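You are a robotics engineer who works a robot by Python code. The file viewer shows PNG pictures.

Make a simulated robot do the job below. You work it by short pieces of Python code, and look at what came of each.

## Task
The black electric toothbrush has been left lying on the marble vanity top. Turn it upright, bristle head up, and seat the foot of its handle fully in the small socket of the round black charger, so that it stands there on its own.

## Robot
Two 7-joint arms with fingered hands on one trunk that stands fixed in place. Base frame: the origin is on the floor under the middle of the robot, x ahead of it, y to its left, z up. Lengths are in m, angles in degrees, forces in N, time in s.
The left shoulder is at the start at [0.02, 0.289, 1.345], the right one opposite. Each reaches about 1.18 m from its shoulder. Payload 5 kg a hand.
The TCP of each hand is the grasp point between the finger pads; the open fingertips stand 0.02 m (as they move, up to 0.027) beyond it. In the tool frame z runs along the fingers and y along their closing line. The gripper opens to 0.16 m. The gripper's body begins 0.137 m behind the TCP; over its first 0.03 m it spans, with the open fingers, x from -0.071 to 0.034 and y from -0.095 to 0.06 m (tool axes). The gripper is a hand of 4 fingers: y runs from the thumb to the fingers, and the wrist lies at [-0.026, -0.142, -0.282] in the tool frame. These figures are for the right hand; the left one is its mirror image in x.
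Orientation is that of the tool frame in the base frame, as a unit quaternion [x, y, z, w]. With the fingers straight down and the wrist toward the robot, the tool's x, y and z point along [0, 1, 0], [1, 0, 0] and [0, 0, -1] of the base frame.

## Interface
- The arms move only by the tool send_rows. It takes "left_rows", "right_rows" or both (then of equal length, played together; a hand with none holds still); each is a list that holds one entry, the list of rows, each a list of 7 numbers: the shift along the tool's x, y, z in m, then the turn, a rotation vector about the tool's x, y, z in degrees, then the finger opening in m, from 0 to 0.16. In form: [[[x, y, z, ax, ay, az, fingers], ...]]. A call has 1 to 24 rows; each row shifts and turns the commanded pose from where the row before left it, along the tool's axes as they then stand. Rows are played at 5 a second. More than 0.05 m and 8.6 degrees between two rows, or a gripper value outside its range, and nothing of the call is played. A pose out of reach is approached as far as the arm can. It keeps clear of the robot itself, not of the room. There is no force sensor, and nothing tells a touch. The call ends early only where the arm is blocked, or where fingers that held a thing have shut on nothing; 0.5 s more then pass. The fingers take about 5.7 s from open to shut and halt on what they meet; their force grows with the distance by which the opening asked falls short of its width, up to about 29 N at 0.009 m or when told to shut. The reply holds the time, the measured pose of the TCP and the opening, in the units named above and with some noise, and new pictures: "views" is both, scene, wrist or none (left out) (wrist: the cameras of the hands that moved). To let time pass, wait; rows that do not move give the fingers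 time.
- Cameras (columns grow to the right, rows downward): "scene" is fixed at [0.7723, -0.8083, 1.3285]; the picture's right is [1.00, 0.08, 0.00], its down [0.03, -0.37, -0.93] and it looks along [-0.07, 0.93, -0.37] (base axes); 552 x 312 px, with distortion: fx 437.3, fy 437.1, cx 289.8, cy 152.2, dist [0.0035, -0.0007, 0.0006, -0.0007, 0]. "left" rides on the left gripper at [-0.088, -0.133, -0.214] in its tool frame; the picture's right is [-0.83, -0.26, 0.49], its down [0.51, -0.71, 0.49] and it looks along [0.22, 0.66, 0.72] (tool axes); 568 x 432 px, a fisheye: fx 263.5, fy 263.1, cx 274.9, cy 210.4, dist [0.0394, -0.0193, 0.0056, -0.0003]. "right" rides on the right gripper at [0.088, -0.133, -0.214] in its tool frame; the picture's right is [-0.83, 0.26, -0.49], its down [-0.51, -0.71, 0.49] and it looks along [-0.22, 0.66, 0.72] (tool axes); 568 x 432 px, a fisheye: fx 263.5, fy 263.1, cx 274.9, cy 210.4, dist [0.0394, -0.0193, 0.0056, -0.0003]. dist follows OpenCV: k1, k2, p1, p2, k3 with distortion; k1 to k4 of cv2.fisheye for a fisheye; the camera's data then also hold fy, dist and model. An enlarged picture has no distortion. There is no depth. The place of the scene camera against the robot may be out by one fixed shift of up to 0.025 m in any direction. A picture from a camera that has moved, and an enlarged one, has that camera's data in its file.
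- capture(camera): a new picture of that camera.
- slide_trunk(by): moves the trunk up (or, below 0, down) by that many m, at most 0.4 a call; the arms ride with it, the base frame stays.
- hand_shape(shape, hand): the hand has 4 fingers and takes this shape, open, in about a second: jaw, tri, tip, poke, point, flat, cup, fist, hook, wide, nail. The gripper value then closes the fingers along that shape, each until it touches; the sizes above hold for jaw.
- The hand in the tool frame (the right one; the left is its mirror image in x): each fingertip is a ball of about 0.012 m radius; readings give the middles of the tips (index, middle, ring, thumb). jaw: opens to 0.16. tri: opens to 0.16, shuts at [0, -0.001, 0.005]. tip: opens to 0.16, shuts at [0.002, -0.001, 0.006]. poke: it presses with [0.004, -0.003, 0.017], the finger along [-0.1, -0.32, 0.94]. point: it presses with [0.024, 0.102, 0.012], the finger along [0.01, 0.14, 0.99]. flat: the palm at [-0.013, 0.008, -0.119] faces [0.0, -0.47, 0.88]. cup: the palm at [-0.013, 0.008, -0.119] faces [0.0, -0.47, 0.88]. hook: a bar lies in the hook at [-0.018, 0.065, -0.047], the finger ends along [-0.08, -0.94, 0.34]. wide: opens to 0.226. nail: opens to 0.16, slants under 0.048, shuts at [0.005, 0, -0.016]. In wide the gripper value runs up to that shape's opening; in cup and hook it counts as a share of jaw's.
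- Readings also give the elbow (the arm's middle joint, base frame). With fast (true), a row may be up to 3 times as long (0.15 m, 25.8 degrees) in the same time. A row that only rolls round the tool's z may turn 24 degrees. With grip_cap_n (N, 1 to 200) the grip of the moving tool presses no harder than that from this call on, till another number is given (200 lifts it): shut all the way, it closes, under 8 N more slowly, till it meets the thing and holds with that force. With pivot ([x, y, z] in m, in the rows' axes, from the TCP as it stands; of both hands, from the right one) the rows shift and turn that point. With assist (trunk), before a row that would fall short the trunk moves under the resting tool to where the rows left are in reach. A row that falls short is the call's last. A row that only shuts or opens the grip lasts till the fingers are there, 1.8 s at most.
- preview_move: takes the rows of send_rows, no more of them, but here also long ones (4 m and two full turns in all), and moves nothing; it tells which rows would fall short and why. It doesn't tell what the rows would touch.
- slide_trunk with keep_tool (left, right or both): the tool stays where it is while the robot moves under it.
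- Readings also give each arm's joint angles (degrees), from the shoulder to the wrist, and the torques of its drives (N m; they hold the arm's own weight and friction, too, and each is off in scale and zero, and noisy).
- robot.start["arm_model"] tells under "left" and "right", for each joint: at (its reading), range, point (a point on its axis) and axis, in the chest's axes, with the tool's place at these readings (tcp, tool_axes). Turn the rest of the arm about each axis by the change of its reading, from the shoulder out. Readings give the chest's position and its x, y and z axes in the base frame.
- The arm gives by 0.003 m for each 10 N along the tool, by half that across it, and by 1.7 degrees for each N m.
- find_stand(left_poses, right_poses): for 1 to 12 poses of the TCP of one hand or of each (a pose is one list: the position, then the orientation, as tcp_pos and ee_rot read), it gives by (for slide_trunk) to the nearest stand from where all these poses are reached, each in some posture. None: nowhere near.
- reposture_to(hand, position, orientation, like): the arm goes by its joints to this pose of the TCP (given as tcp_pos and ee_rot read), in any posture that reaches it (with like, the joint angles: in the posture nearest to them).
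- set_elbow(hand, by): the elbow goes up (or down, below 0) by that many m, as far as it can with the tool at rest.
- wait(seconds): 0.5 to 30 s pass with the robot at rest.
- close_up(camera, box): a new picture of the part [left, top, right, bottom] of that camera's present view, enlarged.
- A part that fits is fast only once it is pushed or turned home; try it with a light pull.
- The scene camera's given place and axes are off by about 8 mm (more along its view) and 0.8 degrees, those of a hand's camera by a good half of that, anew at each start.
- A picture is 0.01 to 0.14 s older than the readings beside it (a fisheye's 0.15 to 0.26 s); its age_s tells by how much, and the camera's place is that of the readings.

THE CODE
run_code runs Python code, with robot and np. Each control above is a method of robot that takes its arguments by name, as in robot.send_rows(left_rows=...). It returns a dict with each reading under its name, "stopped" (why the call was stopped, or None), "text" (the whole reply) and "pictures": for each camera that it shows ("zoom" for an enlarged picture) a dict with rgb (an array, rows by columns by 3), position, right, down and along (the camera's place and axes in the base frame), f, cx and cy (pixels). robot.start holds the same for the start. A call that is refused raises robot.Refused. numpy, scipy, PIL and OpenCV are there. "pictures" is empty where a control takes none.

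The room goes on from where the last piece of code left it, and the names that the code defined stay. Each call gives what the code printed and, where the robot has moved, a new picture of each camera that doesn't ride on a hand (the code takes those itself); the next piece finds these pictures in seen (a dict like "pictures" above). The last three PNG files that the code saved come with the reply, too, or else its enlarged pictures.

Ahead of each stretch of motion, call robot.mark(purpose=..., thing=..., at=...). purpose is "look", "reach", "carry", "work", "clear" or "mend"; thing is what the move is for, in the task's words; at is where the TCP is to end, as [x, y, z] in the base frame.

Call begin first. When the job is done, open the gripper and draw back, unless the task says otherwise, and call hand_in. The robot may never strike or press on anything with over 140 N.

Request:
begin()

```text
The code runs in /workdir/runs/start0.
t: 0.0
left_tcp_pos: [0.7004, 0.2013, 1.1322]
left_ee_rot: [0.708, 0.707, 0.0, -0.001]
left_opening: 0.1595
left_shape: jaw
left_fingertips: [[-0.0099, 0.0911, 0.0043], [0.0192, 0.0917, 0.0058], [0.0481, 0.0926, -0.0001], [-0.0002, -0.0932, 0.0029]]
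left_joint angles: [151.4, -7.0, 2.8, 112.3, 11.9, -1.7, -4.4]
left_joint torques: [35.83, 1.94, -2.41, -18.28, 0.06, 3.74, 0.19]
left_elbow: [0.2626, 0.2349, 1.7167]
right_tcp_pos: [0.5565, -0.3793, 1.1397]
right_ee_rot: [0.708, 0.706, -0.001, -0.001]
right_opening: 0.1598
right_shape: jaw
right_fingertips: [[0.0111, 0.0913, 0.0039], [-0.0194, 0.0919, 0.0057], [-0.0481, 0.093, 0.0], [0.0002, -0.0934, 0.0033]]
right_joint angles: [165.8, 12.2, -12.1, 132.7, -20.7, 5.6, 3.7]
right_joint torques: [30.54, -7.73, 2.05, -17.69, -0.07, 4.03, 0.35]
right_elbow: [0.161, -0.3887, 1.7577]
trunk travel left (down, up): [-0.346, 0.344]
chest position: [0.0077, -0.0029, 1.3445]
chest axes: [[1.0, -0.0002, -0.0064], [0.0002, 1.0, 0.0013], [0.0064, -0.0013, 1.0]]
at 0 s; pictures: scene
```

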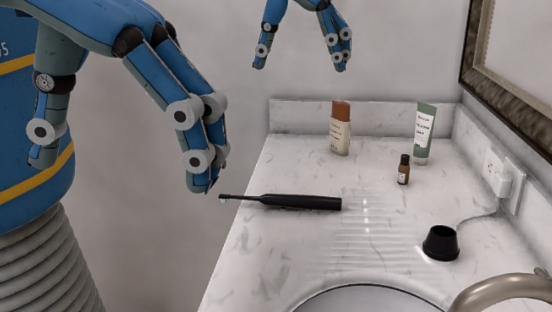

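```python
from PIL import Image
import json
print(robot.start.keys())
def save(p,name,scale=1):
    im=Image.fromarray(p['rgb'])
    if scale!=1: im=im.resize((int(im.width*scale),int(im.height*scale)),Image.LANCZOS)
    im.save(name)
r=robot.capture(camera='left'); print(r['text']); L0=r['pictures']['left']; save(L0,'l0.png',2)
r=robot.capture(camera='right'); R0=r['pictures']['right']; save(R0,'r0.png',2)
r=robot.capture(camera='scene'); S0=r['pictures']['scene']; save(S0,'s0.png',2)
for p in (L0,R0,S0): print({k:v for k,v in p.items() if k!='rgb'})
print(robot.start['arm_model'])
```

```text
dict_keys(['stopped', 'text', 't', 'left_tcp_pos', 'left_ee_rot', 'left_opening', 'left_shape', 'left_fingertips', 'left_joint angles', 'left_joint torques', 'left_elbow', 'right_tcp_pos', 'right_ee_rot', 'right_opening', 'right_shape', 'right_fingertips', 'right_joint angles', 'right_joint torques', 'right_elbow', 'trunk travel left (down, up)', 'chest position', 'chest axes', 'pictures', 'arm_model'])
taken
{'position': array([0.5677, 0.1133, 1.3453]), 'right': array([-0.2598, -0.8341, -0.4865]), 'down': array([-0.7098,  0.5066, -0.4896]), 'along': array([ 0.6548,  0.2181, -0.7236]), 'f': 263.5, 'cx': 274.9, 'cy': 210.4, 'fy': 263.1, 'dist': array([ 0.0394, -0.0193,  0.0056, -0.0003]), 'model': 'fisheye', 'age_s': 0.191}
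{'position': array([ 0.4237, -0.2915,  1.3525]), 'right': array([ 0.2588, -0.8355,  0.4847]), 'down': array([-0.7117, -0.5042, -0.4891]), 'along': array([ 0.653 , -0.2184, -0.7251]), 'f': 263.5, 'cx': 274.9, 'cy': 210.4, 'fy': 263.1, 'dist': array([ 0.0394, -0.0193,  0.0056, -0.0003]), 'model': 'fisheye', 'age_s': 0.18}
{'position': array([ 0.7723, -0.8083,  1.3285]), 'right': array([0.9971, 0.0758, 0.    ]), 'down': array([ 0.0278, -0.3655, -0.9304]), 'along': array([-0.0705,  0.9277, -0.3666]), 'f': 437.3, 'cx': 289.8, 'cy': 152.2, 'fy': 437.1, 'dist': array([ 0.0035, -0.0007,  0.0006, -0.0007,  0.    ]), 'model': 'radial', 'age_s': 0.115}
{'left': {'at': [151.38, -7.0, 2.76, 112.25, 11.92, -1.67, -4.4], 'range': [[-66.0, 170.0], [-23.0, 147.0], [-147.0, 147.0], [2.0, 144.0], [-164.0, 164.0], [-115.0, 115.0], [-172.0, 172.0]], 'point': [[0.0114, 0.21, 0.0007], [0.0114, 0.2908, 0.0006], [0.0744, 0.2746, 0.1179], [0.2518, 0.2352, 0.3751], [0.3621, 0.2308, 0.2947], [0.5401, 0.231, 0.0776], [0.5737, 0.231, 0.0341]], 'axis': [[0.0, -1.0, 0.0013], [-0.8809, 0.0006, 0.4733], [-0.4698, 0.1206, -0.8745], [0.1001, 0.9915, 0.083], [-0.6339, -0.0008, 0.7734], [0.0605, -0.997, 0.0485], [-0.6111, 0.0015, 0.7915]], 'slides': [False, False, False, False, False, False, False], 'tcp': [0.6858, 0.2041, -0.2026], 'tool_axes': [[0.0003, 1.0, -0.0016], [0.9999, -0.0003, 0.0117], [0.0117, -0.0016, -0.9999]]}, 'right': {'at': [165.79, 12.19, -12.11, 132.72, -20.73, 5.59, 3.67], 'range': [[-66.0, 170.0], [-23.0, 147.0], [-147.0, 147.0], [2.0, 144.0], [-164.0, 164.0], [-115.0, 115.0], [-172.0, 172.0]], 'point': [[0.0113, -0.2065, 0.0013], [0.0113, -0.2873, 0.0014], [0.0427, -0.3155, 0.1287], [0.1484, -0.3883, 0.4163], [0.2466, -0.3996, 0.3221], [0.3957, -0.402, 0.0842], [0.4293, -0.4021, 0.0407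]], 'axis': [[0.0, -1.0, 0.0013], [0.971, -0.0003, -0.2392], [0.2338, -0.21, 0.9493], [0.253, 0.9559, 0.1491], [0.5311, -0.0084, -0.8473], [0.0495, -0.9979, 0.041], [0.6109, -0.0022, -0.7917]], 'slides': [False, False, False, False, False, False, False], 'tcp': [0.5414, -0.3763, -0.1961], 'tool_axes': [[0.0011, 1.0, -0.0019], [0.9999, -0.0011, 0.0115], [0.0115, -0.0019, -0.9999]]}}
at 3 s; pictures: l0.png, r0.png, s0.png
```

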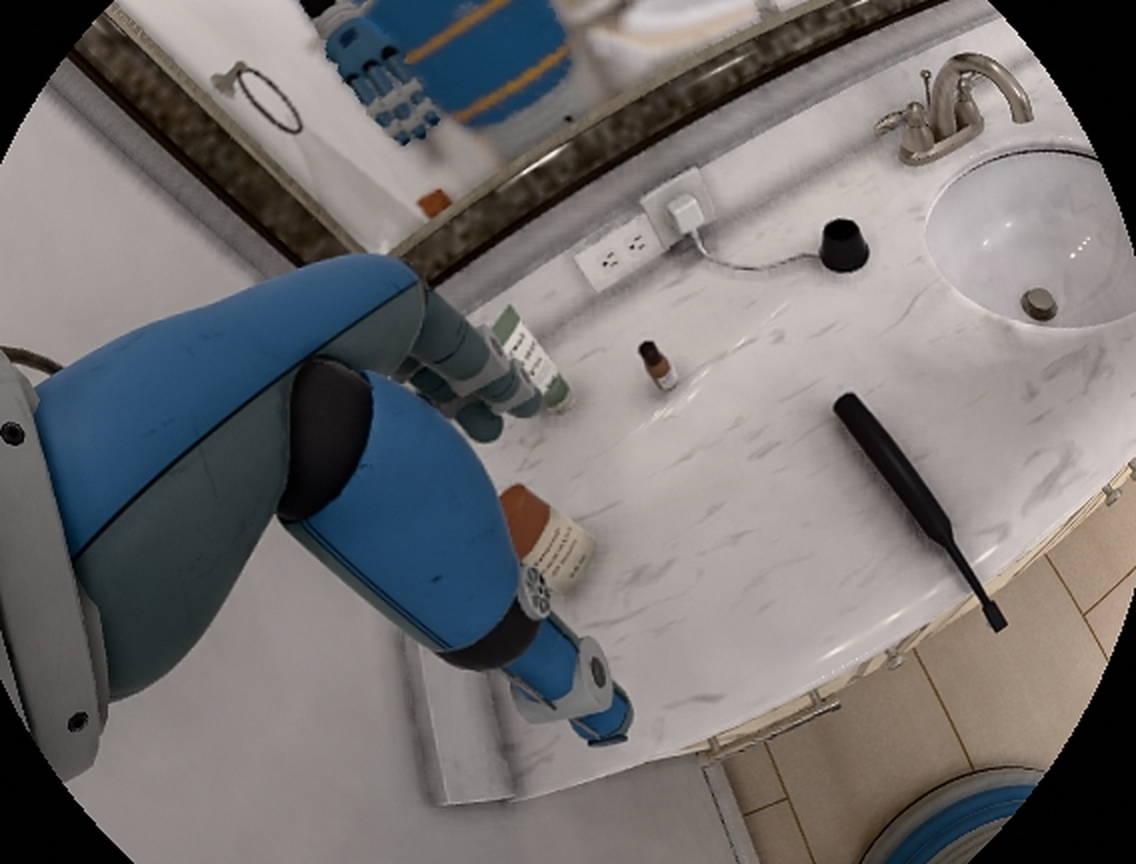

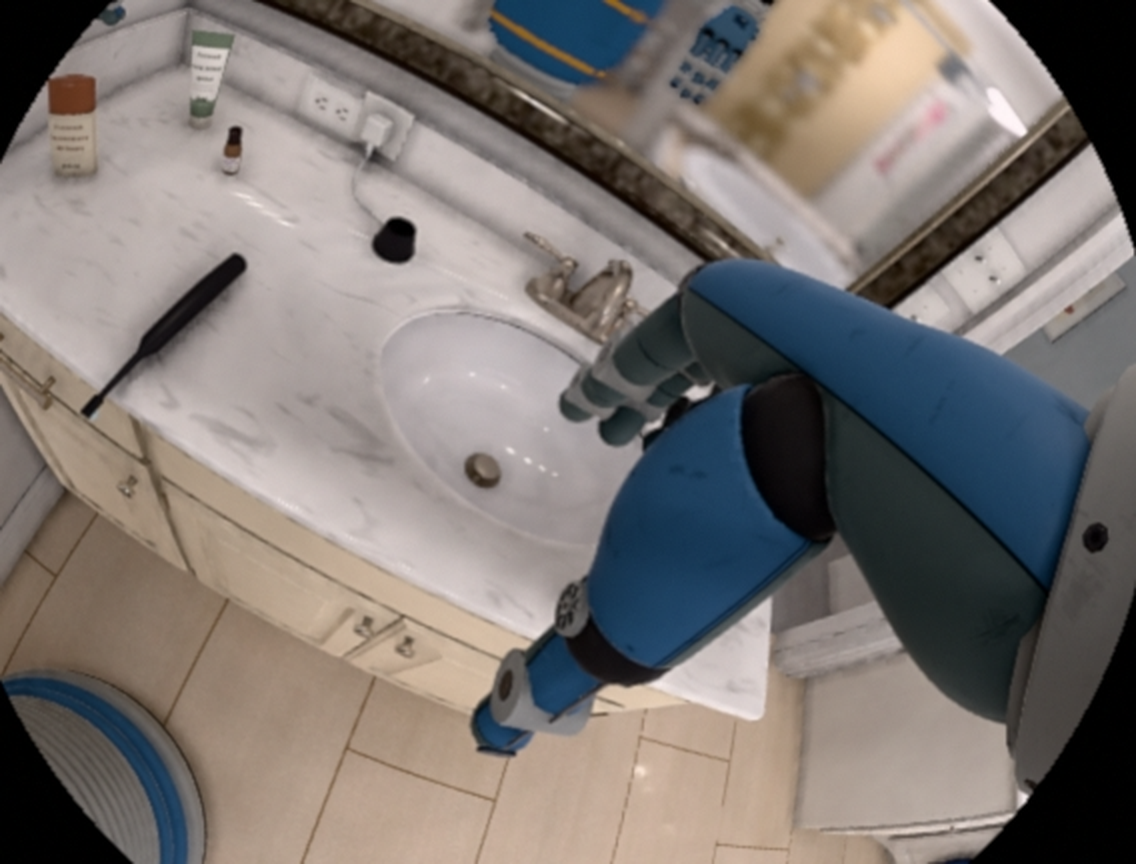

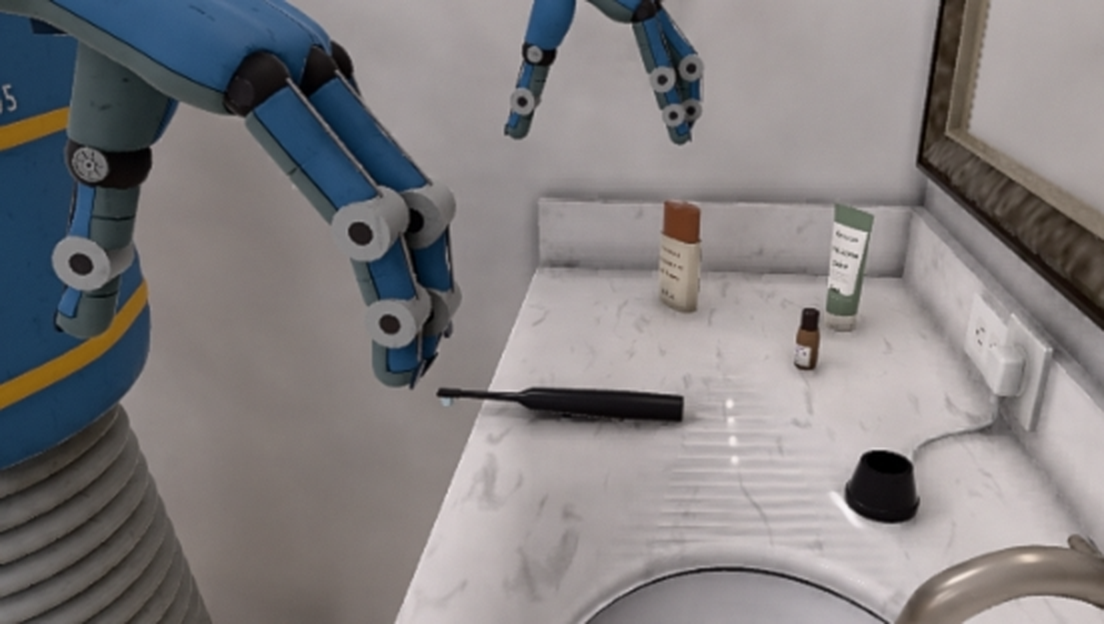

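```python
def zoom(cam,box,name=None):
    r=robot.close_up(camera=cam,box=box); p=r['pictures']['zoom']
    if name: save(p,name)
    print(cam,box,p['rgb'].shape,{k:(np.round(v,4) if not isinstance(v,str) else v) for k,v in p.items() if k!='rgb'})
    return p
Zs1=zoom('scene',[205,160,355,245],'a.png')
Zs2=zoom('scene',[400,215,485,270],'b.png')
Zl1=zoom('left',[385,90,465,150],'c.png')
```

```text
scene [205, 160, 355, 245] (315, 552, 3) {'position': array([ 0.7723, -0.8083,  1.3285]), 'right': array([0.9971, 0.0758, 0.    ]), 'down': array([ 0.0278, -0.3655, -0.9304]), 'along': array([-0.0705,  0.9277, -0.3666]), 'f': np.float64(1609.4), 'cx': np.float64(311.9), 'cy': np.float64(-27.9), 'age_s': np.float64(0.109)}
scene [400, 215, 485, 270] (315, 552, 3) {'position': array([ 0.7723, -0.8083,  1.3285]), 'right': array([0.9971, 0.0758, 0.    ]), 'down': array([ 0.0278, -0.3655, -0.9304]), 'along': array([-0.0705,  0.9277, -0.3666]), 'f': np.float64(2501.6), 'cx': np.float64(-597.6), 'cy': np.float64(-359.1), 'age_s': np.float64(0.099)}
left [385, 90, 465, 150] (568, 568, 3) {'position': array([0.5677, 0.1133, 1.3453]), 'right': array([-0.2598, -0.8342, -0.4865]), 'down': array([-0.7098,  0.5066, -0.4896]), 'along': array([ 0.6548,  0.218 , -0.7237]), 'f': np.float64(1162.2), 'cx': np.float64(-521.5), 'cy': np.float64(772.5), 'age_s': np.float64(0.188)}
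at 5 s; pictures: a.png, b.png, c.png
```

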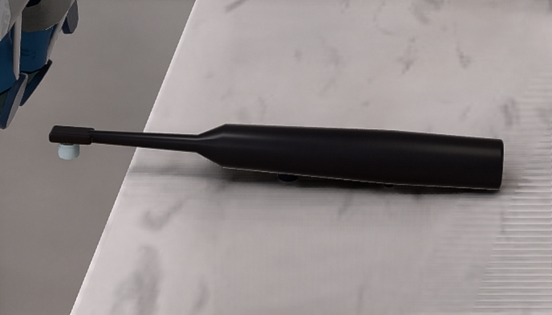

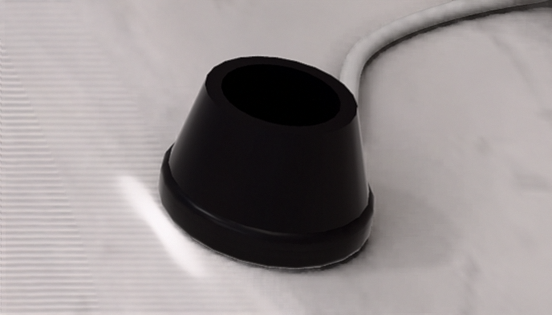

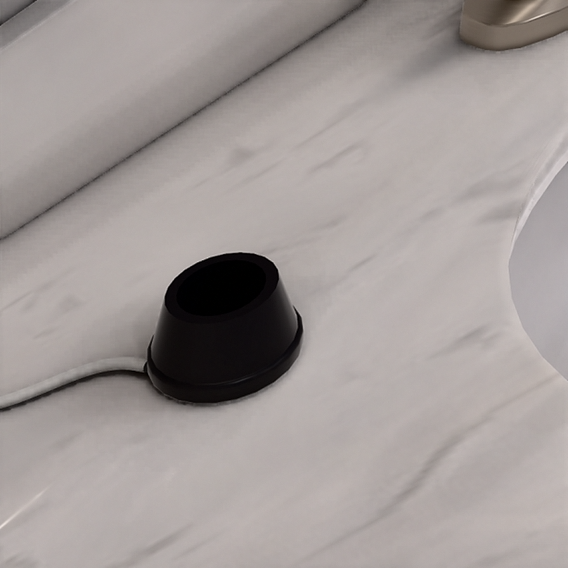

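```python
def saveg(p,name,scale=2,g=0.5):
    a=(255*(p['rgb']/255.)**g).astype(np.uint8)
    im=Image.fromarray(a); im=im.resize((int(im.width*scale),int(im.height*scale)),Image.LANCZOS); im.save(name)
Zl2=zoom('left',[400,185,520,325]); saveg(Zl2,'a.png')
Zr1=zoom('right',[170,95,225,145]); saveg(Zr1,'b.png')
Zr2=zoom('right',[30,115,135,220]); saveg(Zr2,'c.png')
```

```text
left [400, 185, 520, 325] (568, 568, 3) {'position': array([0.5677, 0.1133, 1.3453]), 'right': array([-0.2598, -0.8342, -0.4864]), 'down': array([-0.7098,  0.5066, -0.4896]), 'along': array([ 0.6548,  0.218 , -0.7237]), 'f': np.float64(627.8), 'cx': np.float64(-320.8), 'cy': np.float64(117.8), 'age_s': np.float64(0.216)}
right [170, 95, 225, 145] (568, 568, 3) {'position': array([ 0.4237, -0.2915,  1.3525]), 'right': array([ 0.2588, -0.8355,  0.4847]), 'down': array([-0.7117, -0.5042, -0.4891]), 'along': array([ 0.653 , -0.2184, -0.7251]), 'f': np.float64(2118.9), 'cx': np.float64(962.4), 'cy': np.float64(1075.5), 'age_s': np.float64(0.185)}
right [30, 115, 135, 220] (568, 568, 3) {'position': array([ 0.4237, -0.2915,  1.3525]), 'right': array([ 0.2588, -0.8355,  0.4847]), 'down': array([-0.7117, -0.5042, -0.4891]), 'along': array([ 0.653 , -0.2184, -0.7252]), 'f': np.float64(719.1), 'cx': np.float64(985.4), 'cy': np.float64(458.0), 'age_s': np.float64(0.157)}
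at 8 s; pictures: a.png, b.png, c.png
```

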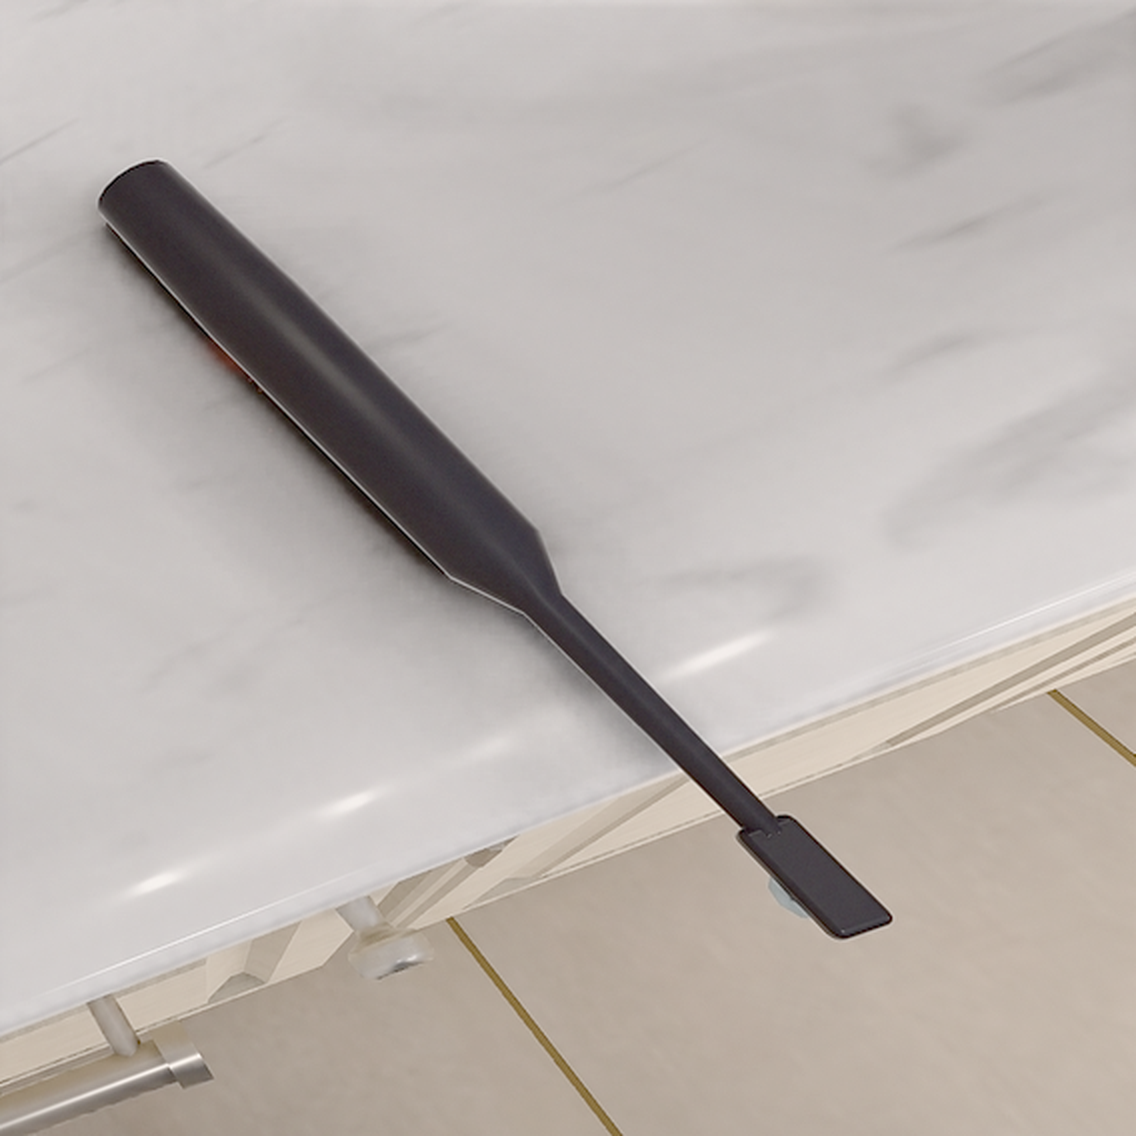

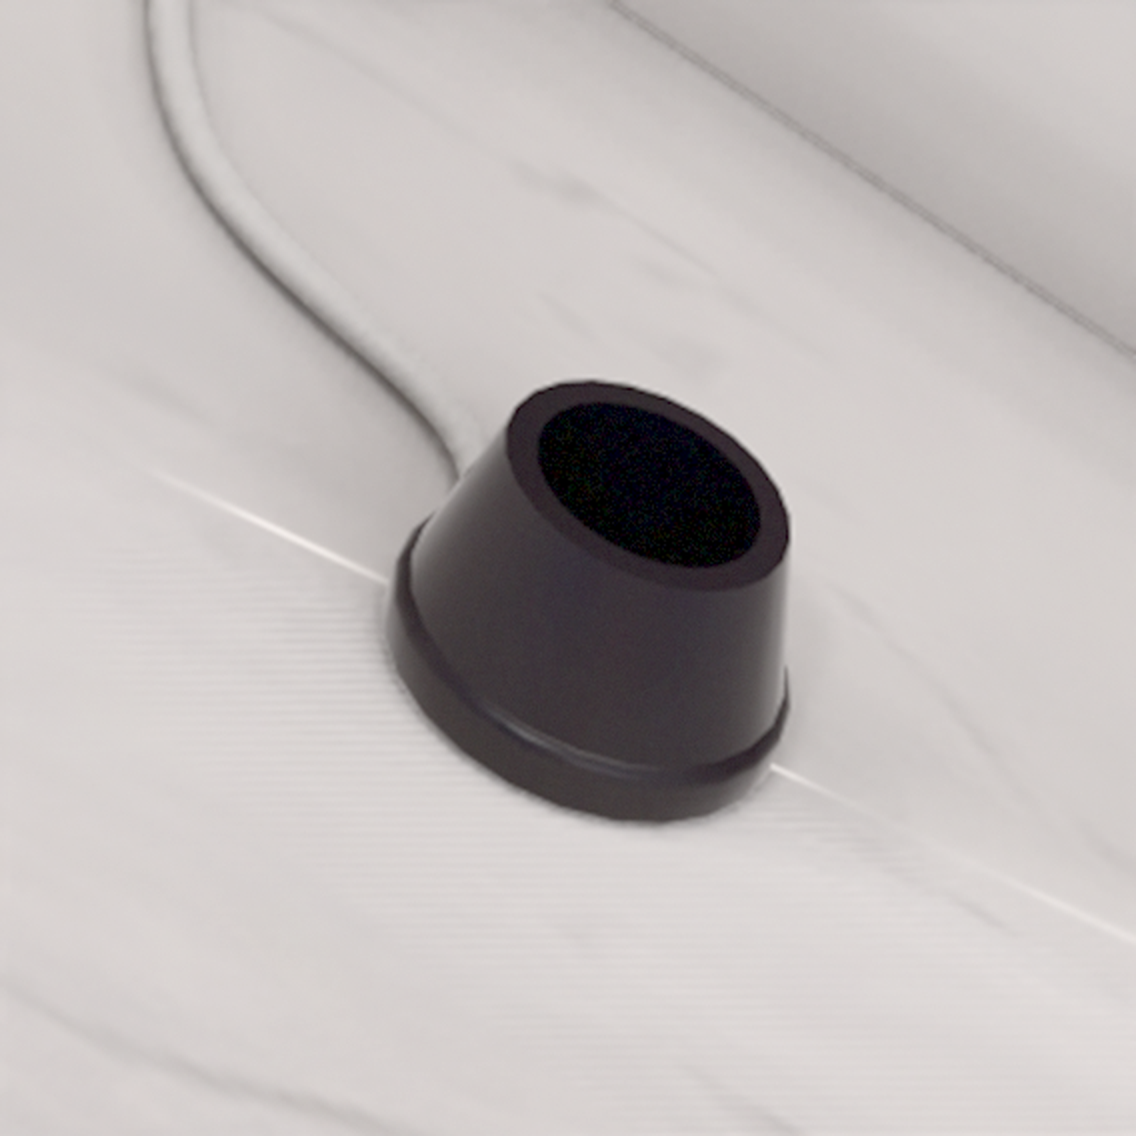

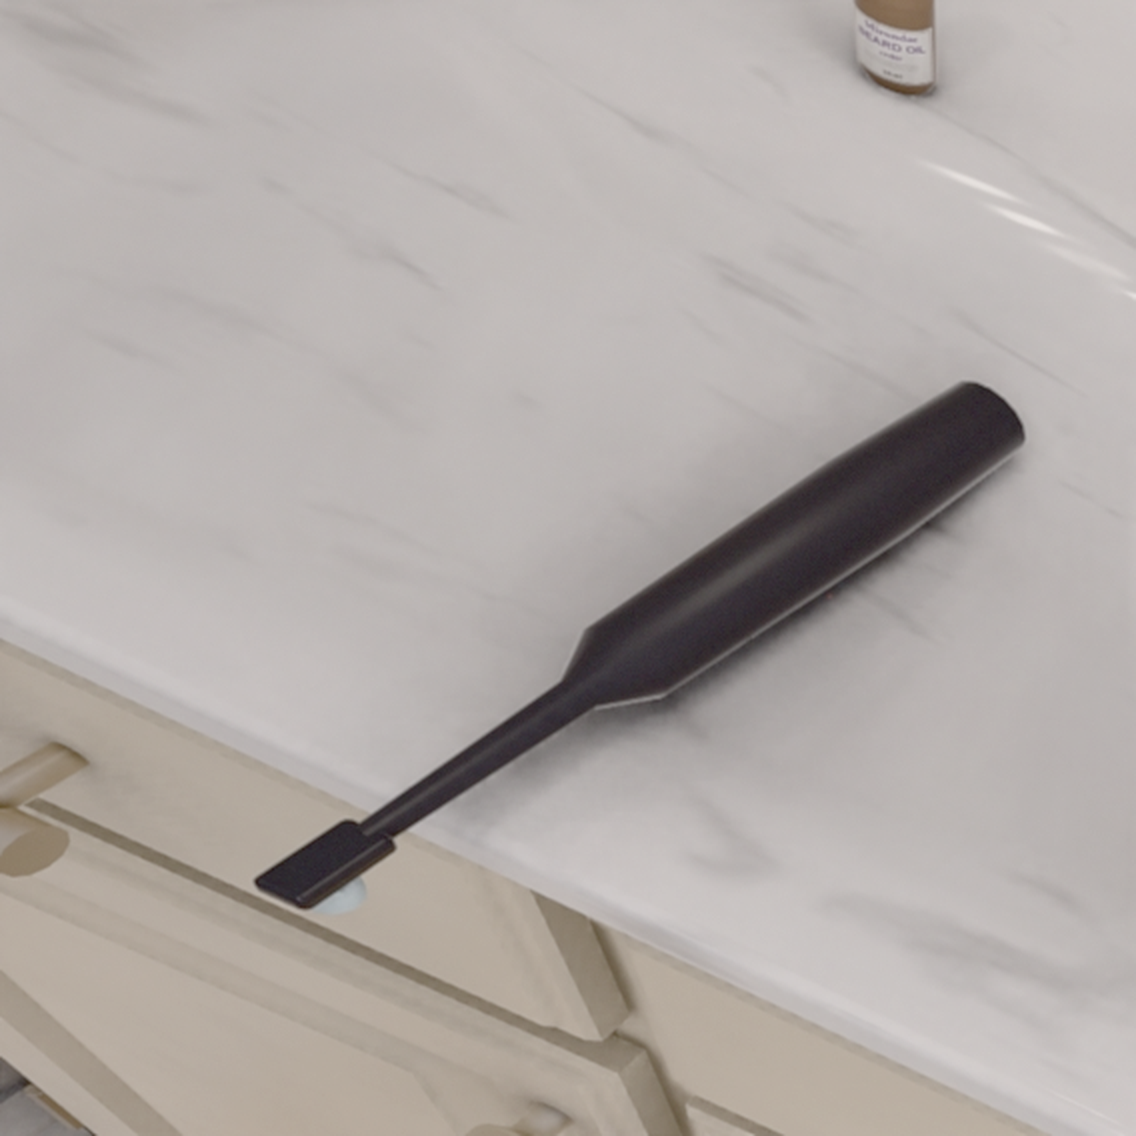

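```python
import cv2
from scipy.spatial.transform import Rotation as Rot, Slerp
from scipy.optimize import least_squares
np.set_printoptions(precision=4,suppress=True,linewidth=150)
def camR(p):
    M=np.array([p['right'],p['down'],p['along']]).T
    U,_,Vt=np.linalg.svd(M); return U@Vt
def ray(p,u,v):
    fy=p.get('fy',p['f'])
    K=np.array([[p['f'],0,p['cx']],[0,fy,p['cy']],[0,0,1]])
    m=p.get('model')
    pt=np.array([[[u,v]]],float)
    if m=='fisheye': x,y=cv2.fisheye.undistortPoints(pt,K,np.array(p['dist']))[0,0]
    elif m=='radial': x,y=cv2.undistortPoints(pt,K,np.array(p['dist']))[0,0]
    else: x,y=(u-p['cx'])/p['f'],(v-p['cy'])/fy
    d=camR(p)@np.array([x,y,1]); return np.array(p['position']),d/np.linalg.norm(d)
def proj(p,X):
    X=np.atleast_2d(X); c=(X-p['position'])@camR(p)
    fy=p.get('fy',p['f']); K=np.array([[p['f'],0,p['cx']],[0,fy,p['cy']],[0,0,1]])
    m=p.get('model')
    if m=='fisheye': return cv2.fisheye.projectPoints(c[None].astype(float),np.zeros(3),np.zeros(3),K,np.array(p['dist']))[0][0]
    if m=='radial': return cv2.projectPoints(c,np.zeros(3),np.zeros(3),K,np.array(p['dist']))[0][:,0]
    return np.c_[p['f']*c[:,0]/c[:,2]+p['cx'],fy*c[:,1]/c[:,2]+p['cy']]
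def tri(obs):
    A=np.zeros((3,3));b=np.zeros(3);rs=[]
    for p,u,v in obs:
        o,d=ray(p,u,v);M=np.eye(3)-np.outer(d,d);A+=M;b+=M@o;rs.append((o,M))
    X=np.linalg.solve(A,b)
    return X,[round(float(np.linalg.norm(M@(X-o))),4) for o,M in rs]
def onz(p,u,v,z):
    o,d=ray(p,u,v);return o+d*(z-o[2])/d[2]
h=lambda u,v:((u-.5)/2,(v-.5)/2)
pts={'headend':[(Zl2,*h(864,927)),(Zr2,*h(279,892)),(Zs1,51,131)],
'neck':[(Zl2,*h(543,602)),(Zr2,*h(578,695)),(Zs1,197,143)],
'shoulder':[(Zl2,*h(493,553)),(Zr2,*h(625,662)),(Zs1,224,146)],
'foot':[(Zl2,*h(133,187)),(Zr2,*h(992,412)),(Zs1,500,164)],
'socket':[(Zl1,221,286),(Zr1,*h(649,484)),(Zs2,281,95)]}
for k,o in pts.items():
    print(k,tri(o),'LR',tri(o[:2]))
```

```text
headend (array([ 0.5563, -0.0227,  0.9133]), [0.0024, 0.0097, 0.0113]) LR (array([ 0.5515, -0.0252,  0.9078]), [0.0033, 0.0033])
neck (array([ 0.6372, -0.0225,  0.9086]), [0.0039, 0.0096, 0.0124]) LR (array([ 0.6317, -0.0251,  0.9056]), [0.0035, 0.0035])
shoulder (array([ 0.6525, -0.0223,  0.9075]), [0.0041, 0.0091, 0.0121]) LR (array([ 0.6469, -0.0248,  0.9054]), [0.0033, 0.0033])
foot (array([ 0.8042, -0.0223,  0.9017]), [0.0069, 0.008, 0.013]) LR (array([ 0.7943, -0.0243,  0.905 ]), [0.0022, 0.0022])
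socket (array([ 0.9732, -0.1493,  0.9248]), [0.0081, 0.0085, 0.0122]) LR (array([ 0.9566, -0.1479,  0.932 ]), [0.002, 0.002])
at 8 s; pictures: none, as the robot has not moved
```

```python
pts2={'oil_top':[(L0,*h(646,345)),(R0,*h(236,129)),(S0,*h(810,312))],
'deo_top':[(L0,*h(512,495)),(R0,*h(73,78)),(S0,*h(682,204))],
'splash_front_top':[(L0,*h(440,805)),(S0,*h(540,200))],
'splash_front_bot':[(L0,*h(515,798)),(S0,*h(539,267))],
'drain':[(L0,*h(1040,302)),(R0,*h(483,468))],
'faucet_handle':[(L0,*h(877,128)),(R0,*h(527,234))],
'plug':[(L0,*h(686,212)),(R0,*h(375,128)),(S0,*h(1003,368))],
'corner_top':[(R0,*h(190,10)),(S0,*h(915,208))],
}
for k,o in pts2.items():
    print(k,tri(o),'LR',tri(o[:2]))
Zs3=zoom('scene',[414,218,470,266]); saveg(Zs3,'a.png',2,0.4)
Zl3=zoom('left',[403,104,441,141]); saveg(Zl3,'b.png',2,0.4)
Zs4=zoom('scene',[258,180,350,232]); saveg(Zs4,'c.png',2,0.45)
```

```text
oil_top (array([0.9481, 0.1145, 0.955 ]), [0.008, 0.0117, 0.0141]) LR (array([0.9287, 0.1088, 0.9634]), [0.0041, 0.0041])
deo_top (array([0.804 , 0.2678, 1.0345]), [0.0097, 0.0191, 0.0175]) LR (array([0.7823, 0.2519, 1.046 ]), [0.0101, 0.0101])
splash_front_top (array([0.6098, 0.4082, 1.0046]), [0.0126, 0.0126]) LR (array([0.6098, 0.4082, 1.0046]), [0.0126, 0.0126])
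splash_front_bot (array([0.6076, 0.4031, 0.9051]), [0.012, 0.012]) LR (array([0.6076, 0.4031, 0.9051]), [0.012, 0.012])
drain (array([ 0.8363, -0.4073,  0.7402]), [0.0025, 0.0025]) LR (array([ 0.8363, -0.4073,  0.7402]), [0.0025, 0.0025])
faucet_handle (array([ 1.0423, -0.2871,  0.9662]), [0.0009, 0.0009]) LR (array([ 1.0423, -0.2871,  0.9662]), [0.0009, 0.0009])
plug (array([ 1.1093, -0.0166,  0.9554]), [0.0103, 0.0127, 0.014]) LR (array([ 1.0778, -0.0181,  0.9684]), [0.0025, 0.0025])
corner_top (array([1.1615, 0.4625, 0.9809]), [0.0125, 0.0125]) LR (array([1.1615, 0.4625, 0.9809]), [0.0125, 0.0125])
scene [414, 218, 470, 266] (315, 552, 3) {'position': array([ 0.7723, -0.8083,  1.3285]), 'right': array([0.9971, 0.0758, 0.    ]), 'down': array([ 0.0278, -0.3655, -0.9304]), 'along': array([-0.0705,  0.9277, -0.3666]), 'f': np.float64(2867.1), 'cx': np.float64(-722.2), 'cy': np.float64(-431.4), 'age_s': np.float64(0.098)}
left [403, 104, 441, 141] (568, 568, 3) {'position': array([0.5677, 0.1133, 1.3453]), 'right': array([-0.2598, -0.8341, -0.4865]), 'down': array([-0.7098,  0.5066, -0.4896]), 'along': array([ 0.6548,  0.218 , -0.7237]), 'f': np.float64(2118.9), 'cx': np.float64(-1092.6), 'cy': np.float64(1110.5), 'age_s': np.float64(0.197)}
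scene [258, 180, 350, 232] (315, 552, 3) {'position': array([ 0.7723, -0.8083,  1.3285]), 'right': array([0.9971, 0.0758, 0.    ]), 'down': array([ 0.0278, -0.3655, -0.9304]), 'along': array([-0.0705,  0.9277, -0.3666]), 'f': np.float64(2624.6), 'cx': np.float64(190.5), 'cy': np.float64(-165.7), 'age_s': np.float64(0.119)}
at 11 s; pictures: a.png, b.png, c.png
```

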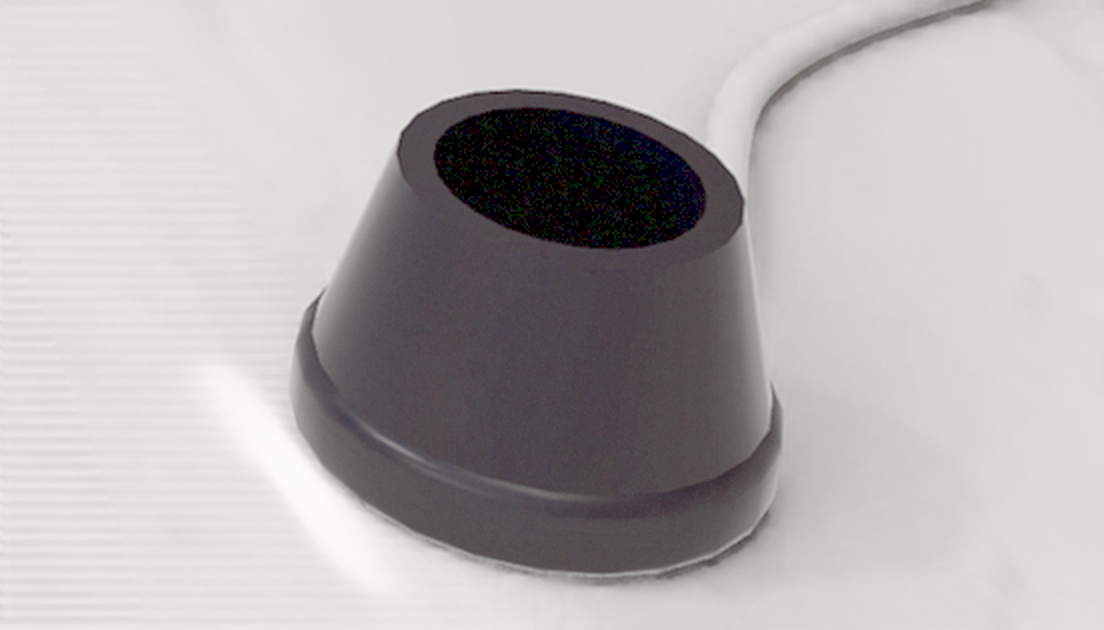

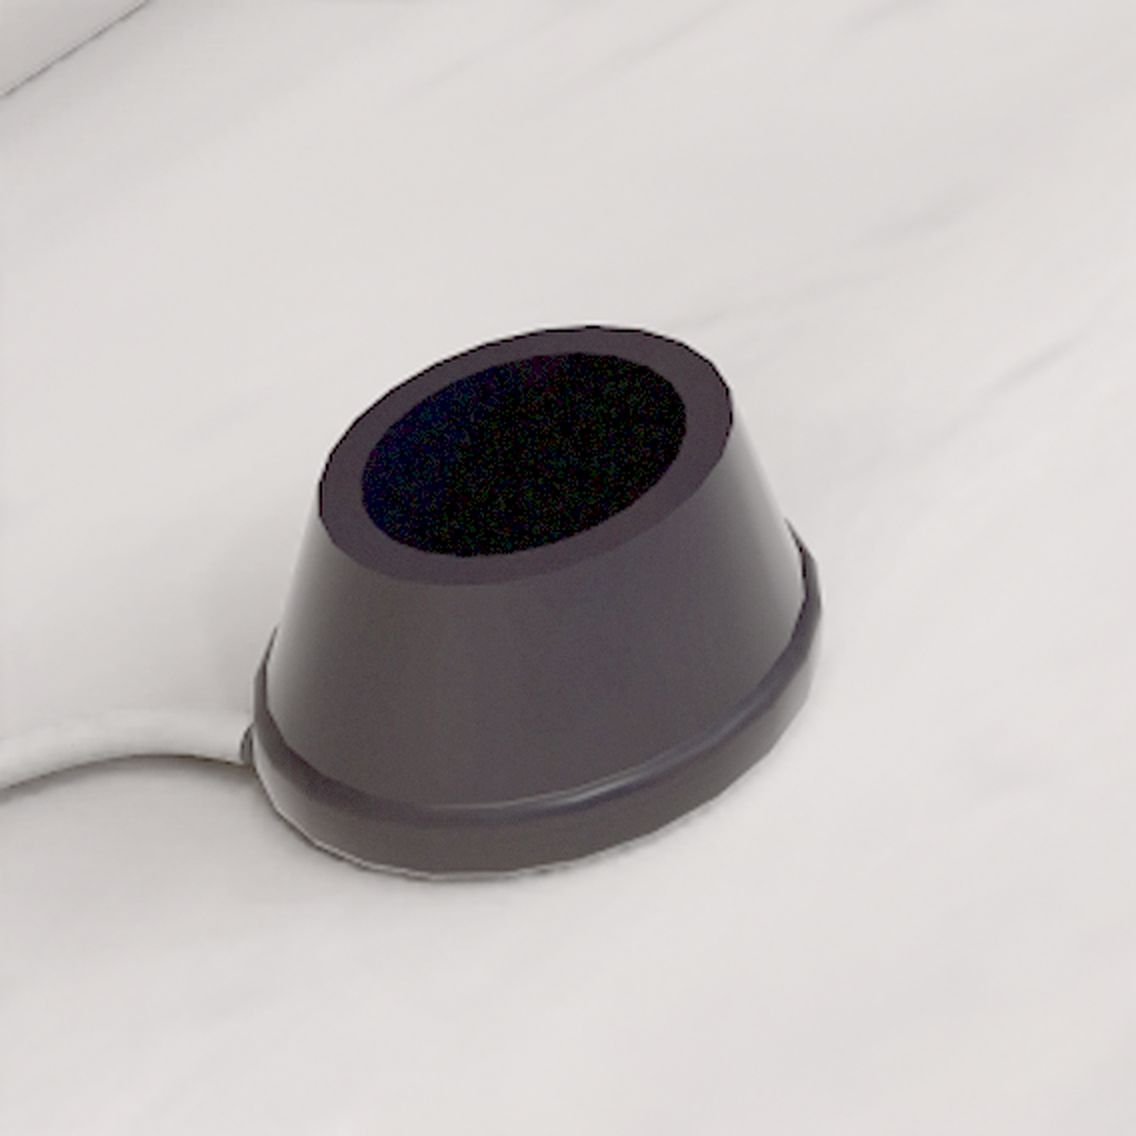

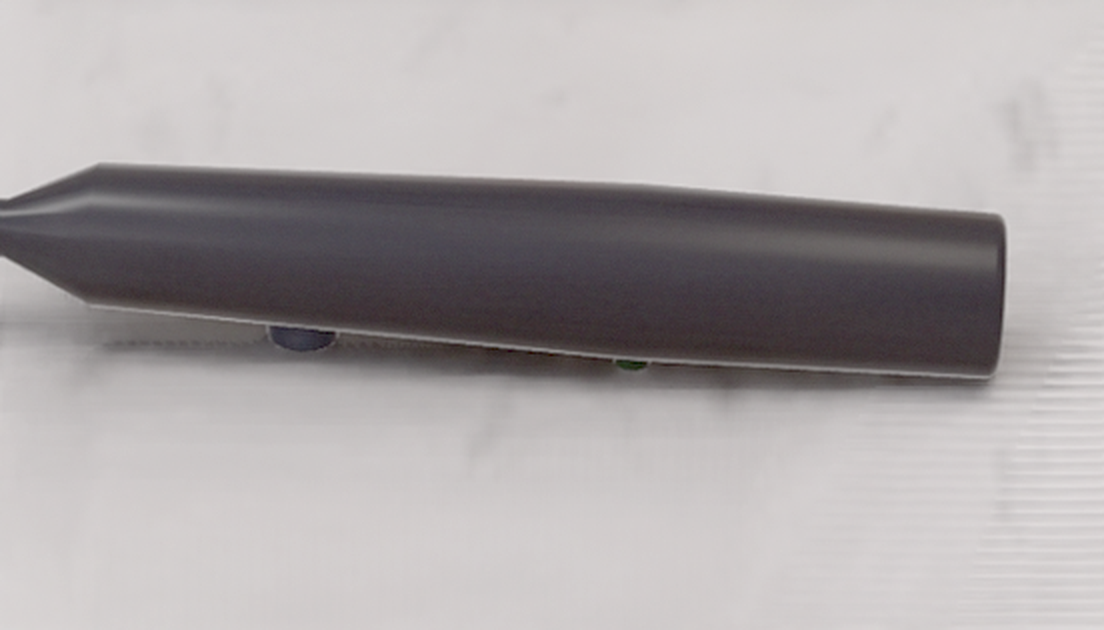

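```python
state=dict(robot.start)
def pose(hand,st=None):
    st=st or state
    return np.array(st[hand+'_tcp_pos']),Rot.from_quat(st[hand+'_ee_rot'])
def frame(x,z):
    x=np.array(x,float);z=np.array(z,float);z/=np.linalg.norm(z);x-=z*(x@z);x/=np.linalg.norm(x)
    return Rot.from_matrix(np.c_[x,np.cross(z,x),z])
def rows_from(p0,R0_,wps):
    rows=[];p,R=p0,R0_
    for p1,R1,g in wps:
        rows.append([*R.inv().apply(np.array(p1)-p),*(R.inv()*R1).as_rotvec(degrees=True),g]);p,R=np.array(p1),R1
    return [[float(v) for v in r] for r in rows]
for hand,sx,yaw in (('left',1,-50),('right',-1,50)):
    p,R=pose(hand)
    Rg=frame([sx,0,0],[0,0,-1]); a=np.radians(yaw)
    Rp=frame([0,0,-sx],[np.cos(a),np.sin(a),0])
    wps=[([0.70,-0.025,1.0],Rg,0.06),([0.70,-0.025,0.91],Rg,0.06),([0.70,-0.025,1.0],Rg,0.06),([0.957,-0.148,1.06],Rp,0.06),([0.957,-0.148,1.0],Rp,0.06)]
    r=robot.preview_move(**{hand+'_rows':[rows_from(p,R,wps)]})
    print(hand,r['text']); print((Rg.inv()*Rp).magnitude()*57.3)
```

```text
left every row is in reach
left fingertips at the last pose, as now bent (base frame): [[1.029, -0.092, 1.013], [1.03, -0.092, 0.983], [1.027, -0.087, 0.954], [0.887, -0.209, 1.002]]
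145.23526077387763
right every row is in reach
right fingertips at the last pose, as now bent (base frame): [[1.028, -0.201, 1.013], [1.03, -0.201, 0.983], [1.027, -0.206, 0.954], [0.886, -0.084, 1.002]]
145.23526077387763
at 13 s; pictures: scene
```

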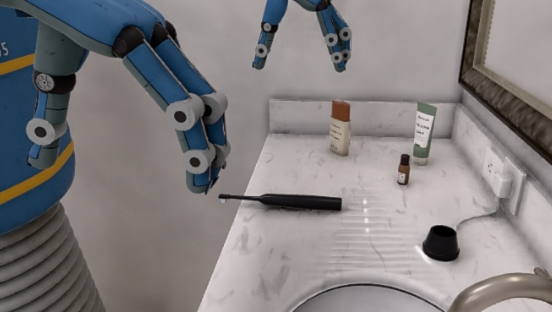

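```python
print(r.keys())
AM=robot.start['arm_model']
def fk(hand,q,st=None):
    st=st or state; m=AM[hand]
    T=np.eye(4);P=[]
    for i in range(7):
        pt=np.array(m['point'][i]);ax=np.array(m['axis'][i]);ax=ax/np.linalg.norm(ax)
        P.append(T[:3,:3]@pt+T[:3,3])
        Ri=Rot.from_rotvec(ax*np.radians(q[i]-m['at'][i])).as_matrix()
        Ti=np.eye(4);Ti[:3,:3]=Ri;Ti[:3,3]=pt-Ri@pt;T=T@Ti
    C=np.array(st['chest axes']).T;c=np.array(st['chest position'])
    tcp=C@(T[:3,:3]@m['tcp']+T[:3,3])+c
    return tcp,Rot.from_matrix(C@T[:3,:3]@np.array(m['tool_axes']).T),np.array(P)@C.T+c
print(fk('left',state['left_joint angles'])[0::2])
def ik(hand,p,R,q0,elbow_y=None):
    lo,hi=np.array(AM[hand]['range']).T
    def f(q):
        t,Rr,P=fk(hand,q)
        e=[*(t-p)*1000,*(R.inv()*Rr).as_rotvec()*300,*(q-q0)*0.01]
        if elbow_y is not None:e.append((P[3,1]-elbow_y)*30)
        return e
    s=least_squares(f,np.clip(q0,lo+.1,hi-.1),bounds=(lo,hi));return s.x
for hand,sx,yaw in (('left',1,-50),('right',-1,50)):
    p,R=pose(hand);q=np.array(state[hand+'_joint angles'])
    Rg=frame([sx,0,0],[0,0,-1]); a=np.radians(yaw)
    Rp=frame([0,0,-sx],[np.cos(a),np.sin(a),0])
    for p1,R1 in [([0.70,-0.025,1.0],Rg),([0.70,-0.025,0.91],Rg),([0.70,-0.025,1.0],Rg),([0.957,-0.148,1.06],Rp),([0.957,-0.148,1.0],Rp)]:
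        p1=np.array(p1);sl=Slerp([0,1],Rot.concatenate([R,R1]))
        for t in np.linspace(0,1,11)[1:]:
            q=ik(hand,p+(p1-p)*t,sl(t),q)
        p,R=p1,R1;P=fk(hand,q)[2]
        print(hand,p1,q.round(0),'elbow',P[3],'wrist',P[5])
```

```text
dict_keys(['stopped', 'text', 'every row is in reach', 'right fingertips at the last pose, as now bent (base frame)', 'pictures'])
(array([0.6916, 0.2009, 1.1375]), array([[0.0191, 0.2071, 1.3454],
       [0.0192, 0.2879, 1.3454],
       [0.0829, 0.2715, 1.4623],
       [0.2618, 0.2317, 1.7184],
       [0.3715, 0.2273, 1.6372],
       [0.548 , 0.2276, 1.4189],
       [0.5813, 0.2277, 1.3751]]))
left [ 0.7   -0.025  1.   ] [108.  13.  49.  74. -20. -41. -69.] elbow [0.4461 0.3662 1.4584] wrist [0.7264 0.1174 1.282 ]
left [ 0.7   -0.025  0.91 ] [100.  12.  49.  70. -21. -37. -73.] elbow [0.4591 0.3571 1.3986] wrist [0.7264 0.1174 1.192 ]
left [ 0.7   -0.025  1.   ] [108.  13.  49.  74. -20. -41. -69.] elbow [0.4461 0.3662 1.4584] wrist [0.7264 0.1174 1.282 ]
left [ 0.957 -0.148  1.06 ] [ 39.  -9. 147.  59. -60.  21. -18.] elbow [0.3157 0.1963 1.0217] wrist [ 0.6667 -0.0236  1.0336]
left [ 0.957 -0.148  1.   ] [ 39. -10. 145.  50. -81.  20.   7.] elbow [0.3171 0.193  1.0239] wrist [ 0.6667 -0.0236  0.9736]
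right [ 0.7   -0.025  1.   ] [104.  21.  58.  76. -34. -45. -64.] elbow [ 0.4381 -0.4267  1.4279] wrist [ 0.7264 -0.1674  1.2819]
right [ 0.7   -0.025  0.91 ] [ 96.  20.  57.  73. -35. -41. -68.] elbow [ 0.4485 -0.4164  1.372 ] wrist [ 0.7264 -0.1674  1.1919]
right [ 0.7   -0.025  1.   ] [104.  21.  58.  76. -34. -45. -64.] elbow [ 0.4381 -0.4267  1.4279] wrist [ 0.7264 -0.1674  1.2819]
right [ 0.957 -0.148  1.06 ] [ 34.  20. 147.  76. -25.  14. -32.] elbow [ 0.2833 -0.4277  1.0103] wrist [ 0.6667 -0.2724  1.0336]
right [ 0.957 -0.148  1.   ] [ 33.  18. 147.  69. -55.   9.  -4.] elbow [ 0.277  -0.4108  0.999 ] wrist [ 0.6667 -0.2724  0.9736]
at 13 s; pictures: none, as the robot has not moved
```

```python
def zoomq(cam,box):
    p=robot.close_up(camera=cam,box=[int(round(b)) for b in box])['pictures']['zoom'];p['cam']=cam;return p
def cap(cam):
    p=robot.capture(camera=cam)['pictures'][cam];p['cam']=cam;return p
for p in (L0,Zl1,Zl2,Zl3):p['cam']='left'
for p in (R0,Zr1,Zr2):p['cam']='right'
for p in (S0,Zs1,Zs2,Zs3,Zs4):p['cam']='scene'
Wl=zoomq('left',[300,120,520,340]);Wr=zoomq('right',[20,70,220,270]);Ws=zoomq('scene',[200,135,500,305])
def rect(p,z,x0=0.58,x1=1.10,y0=-0.32,y1=0.2,res=0.001,pr=None):
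    xs=np.arange(x0,x1,res);ys=np.arange(y1,y0,-res)
    X,Y=np.meshgrid(xs,ys);uv=(pr or proj)(p,np.c_[X.ravel(),Y.ravel(),np.full(X.size,z)]).reshape(*X.shape,2).astype(np.float32)
    return cv2.remap(p['rgb'],uv[...,0],uv[...,1],cv2.INTER_CUBIC),uv
ims=[rect(p,0.888)[0] for p in (Wl,Wr,Ws)]
def enh(im):
    g=cv2.cvtColor(im,cv2.COLOR_RGB2GRAY).astype(np.float32)
    return np.clip(128+6*(cv2.GaussianBlur(g,(0,0),1)-cv2.medianBlur(g.astype(np.uint8),31)),0,255).astype(np.uint8)
Image.fromarray(np.vstack([np.hstack(ims),np.hstack([np.dstack([enh(i)]*3) for i in ims])])).save('a.png')
```

```text
at 15 s; pictures: a.png
```

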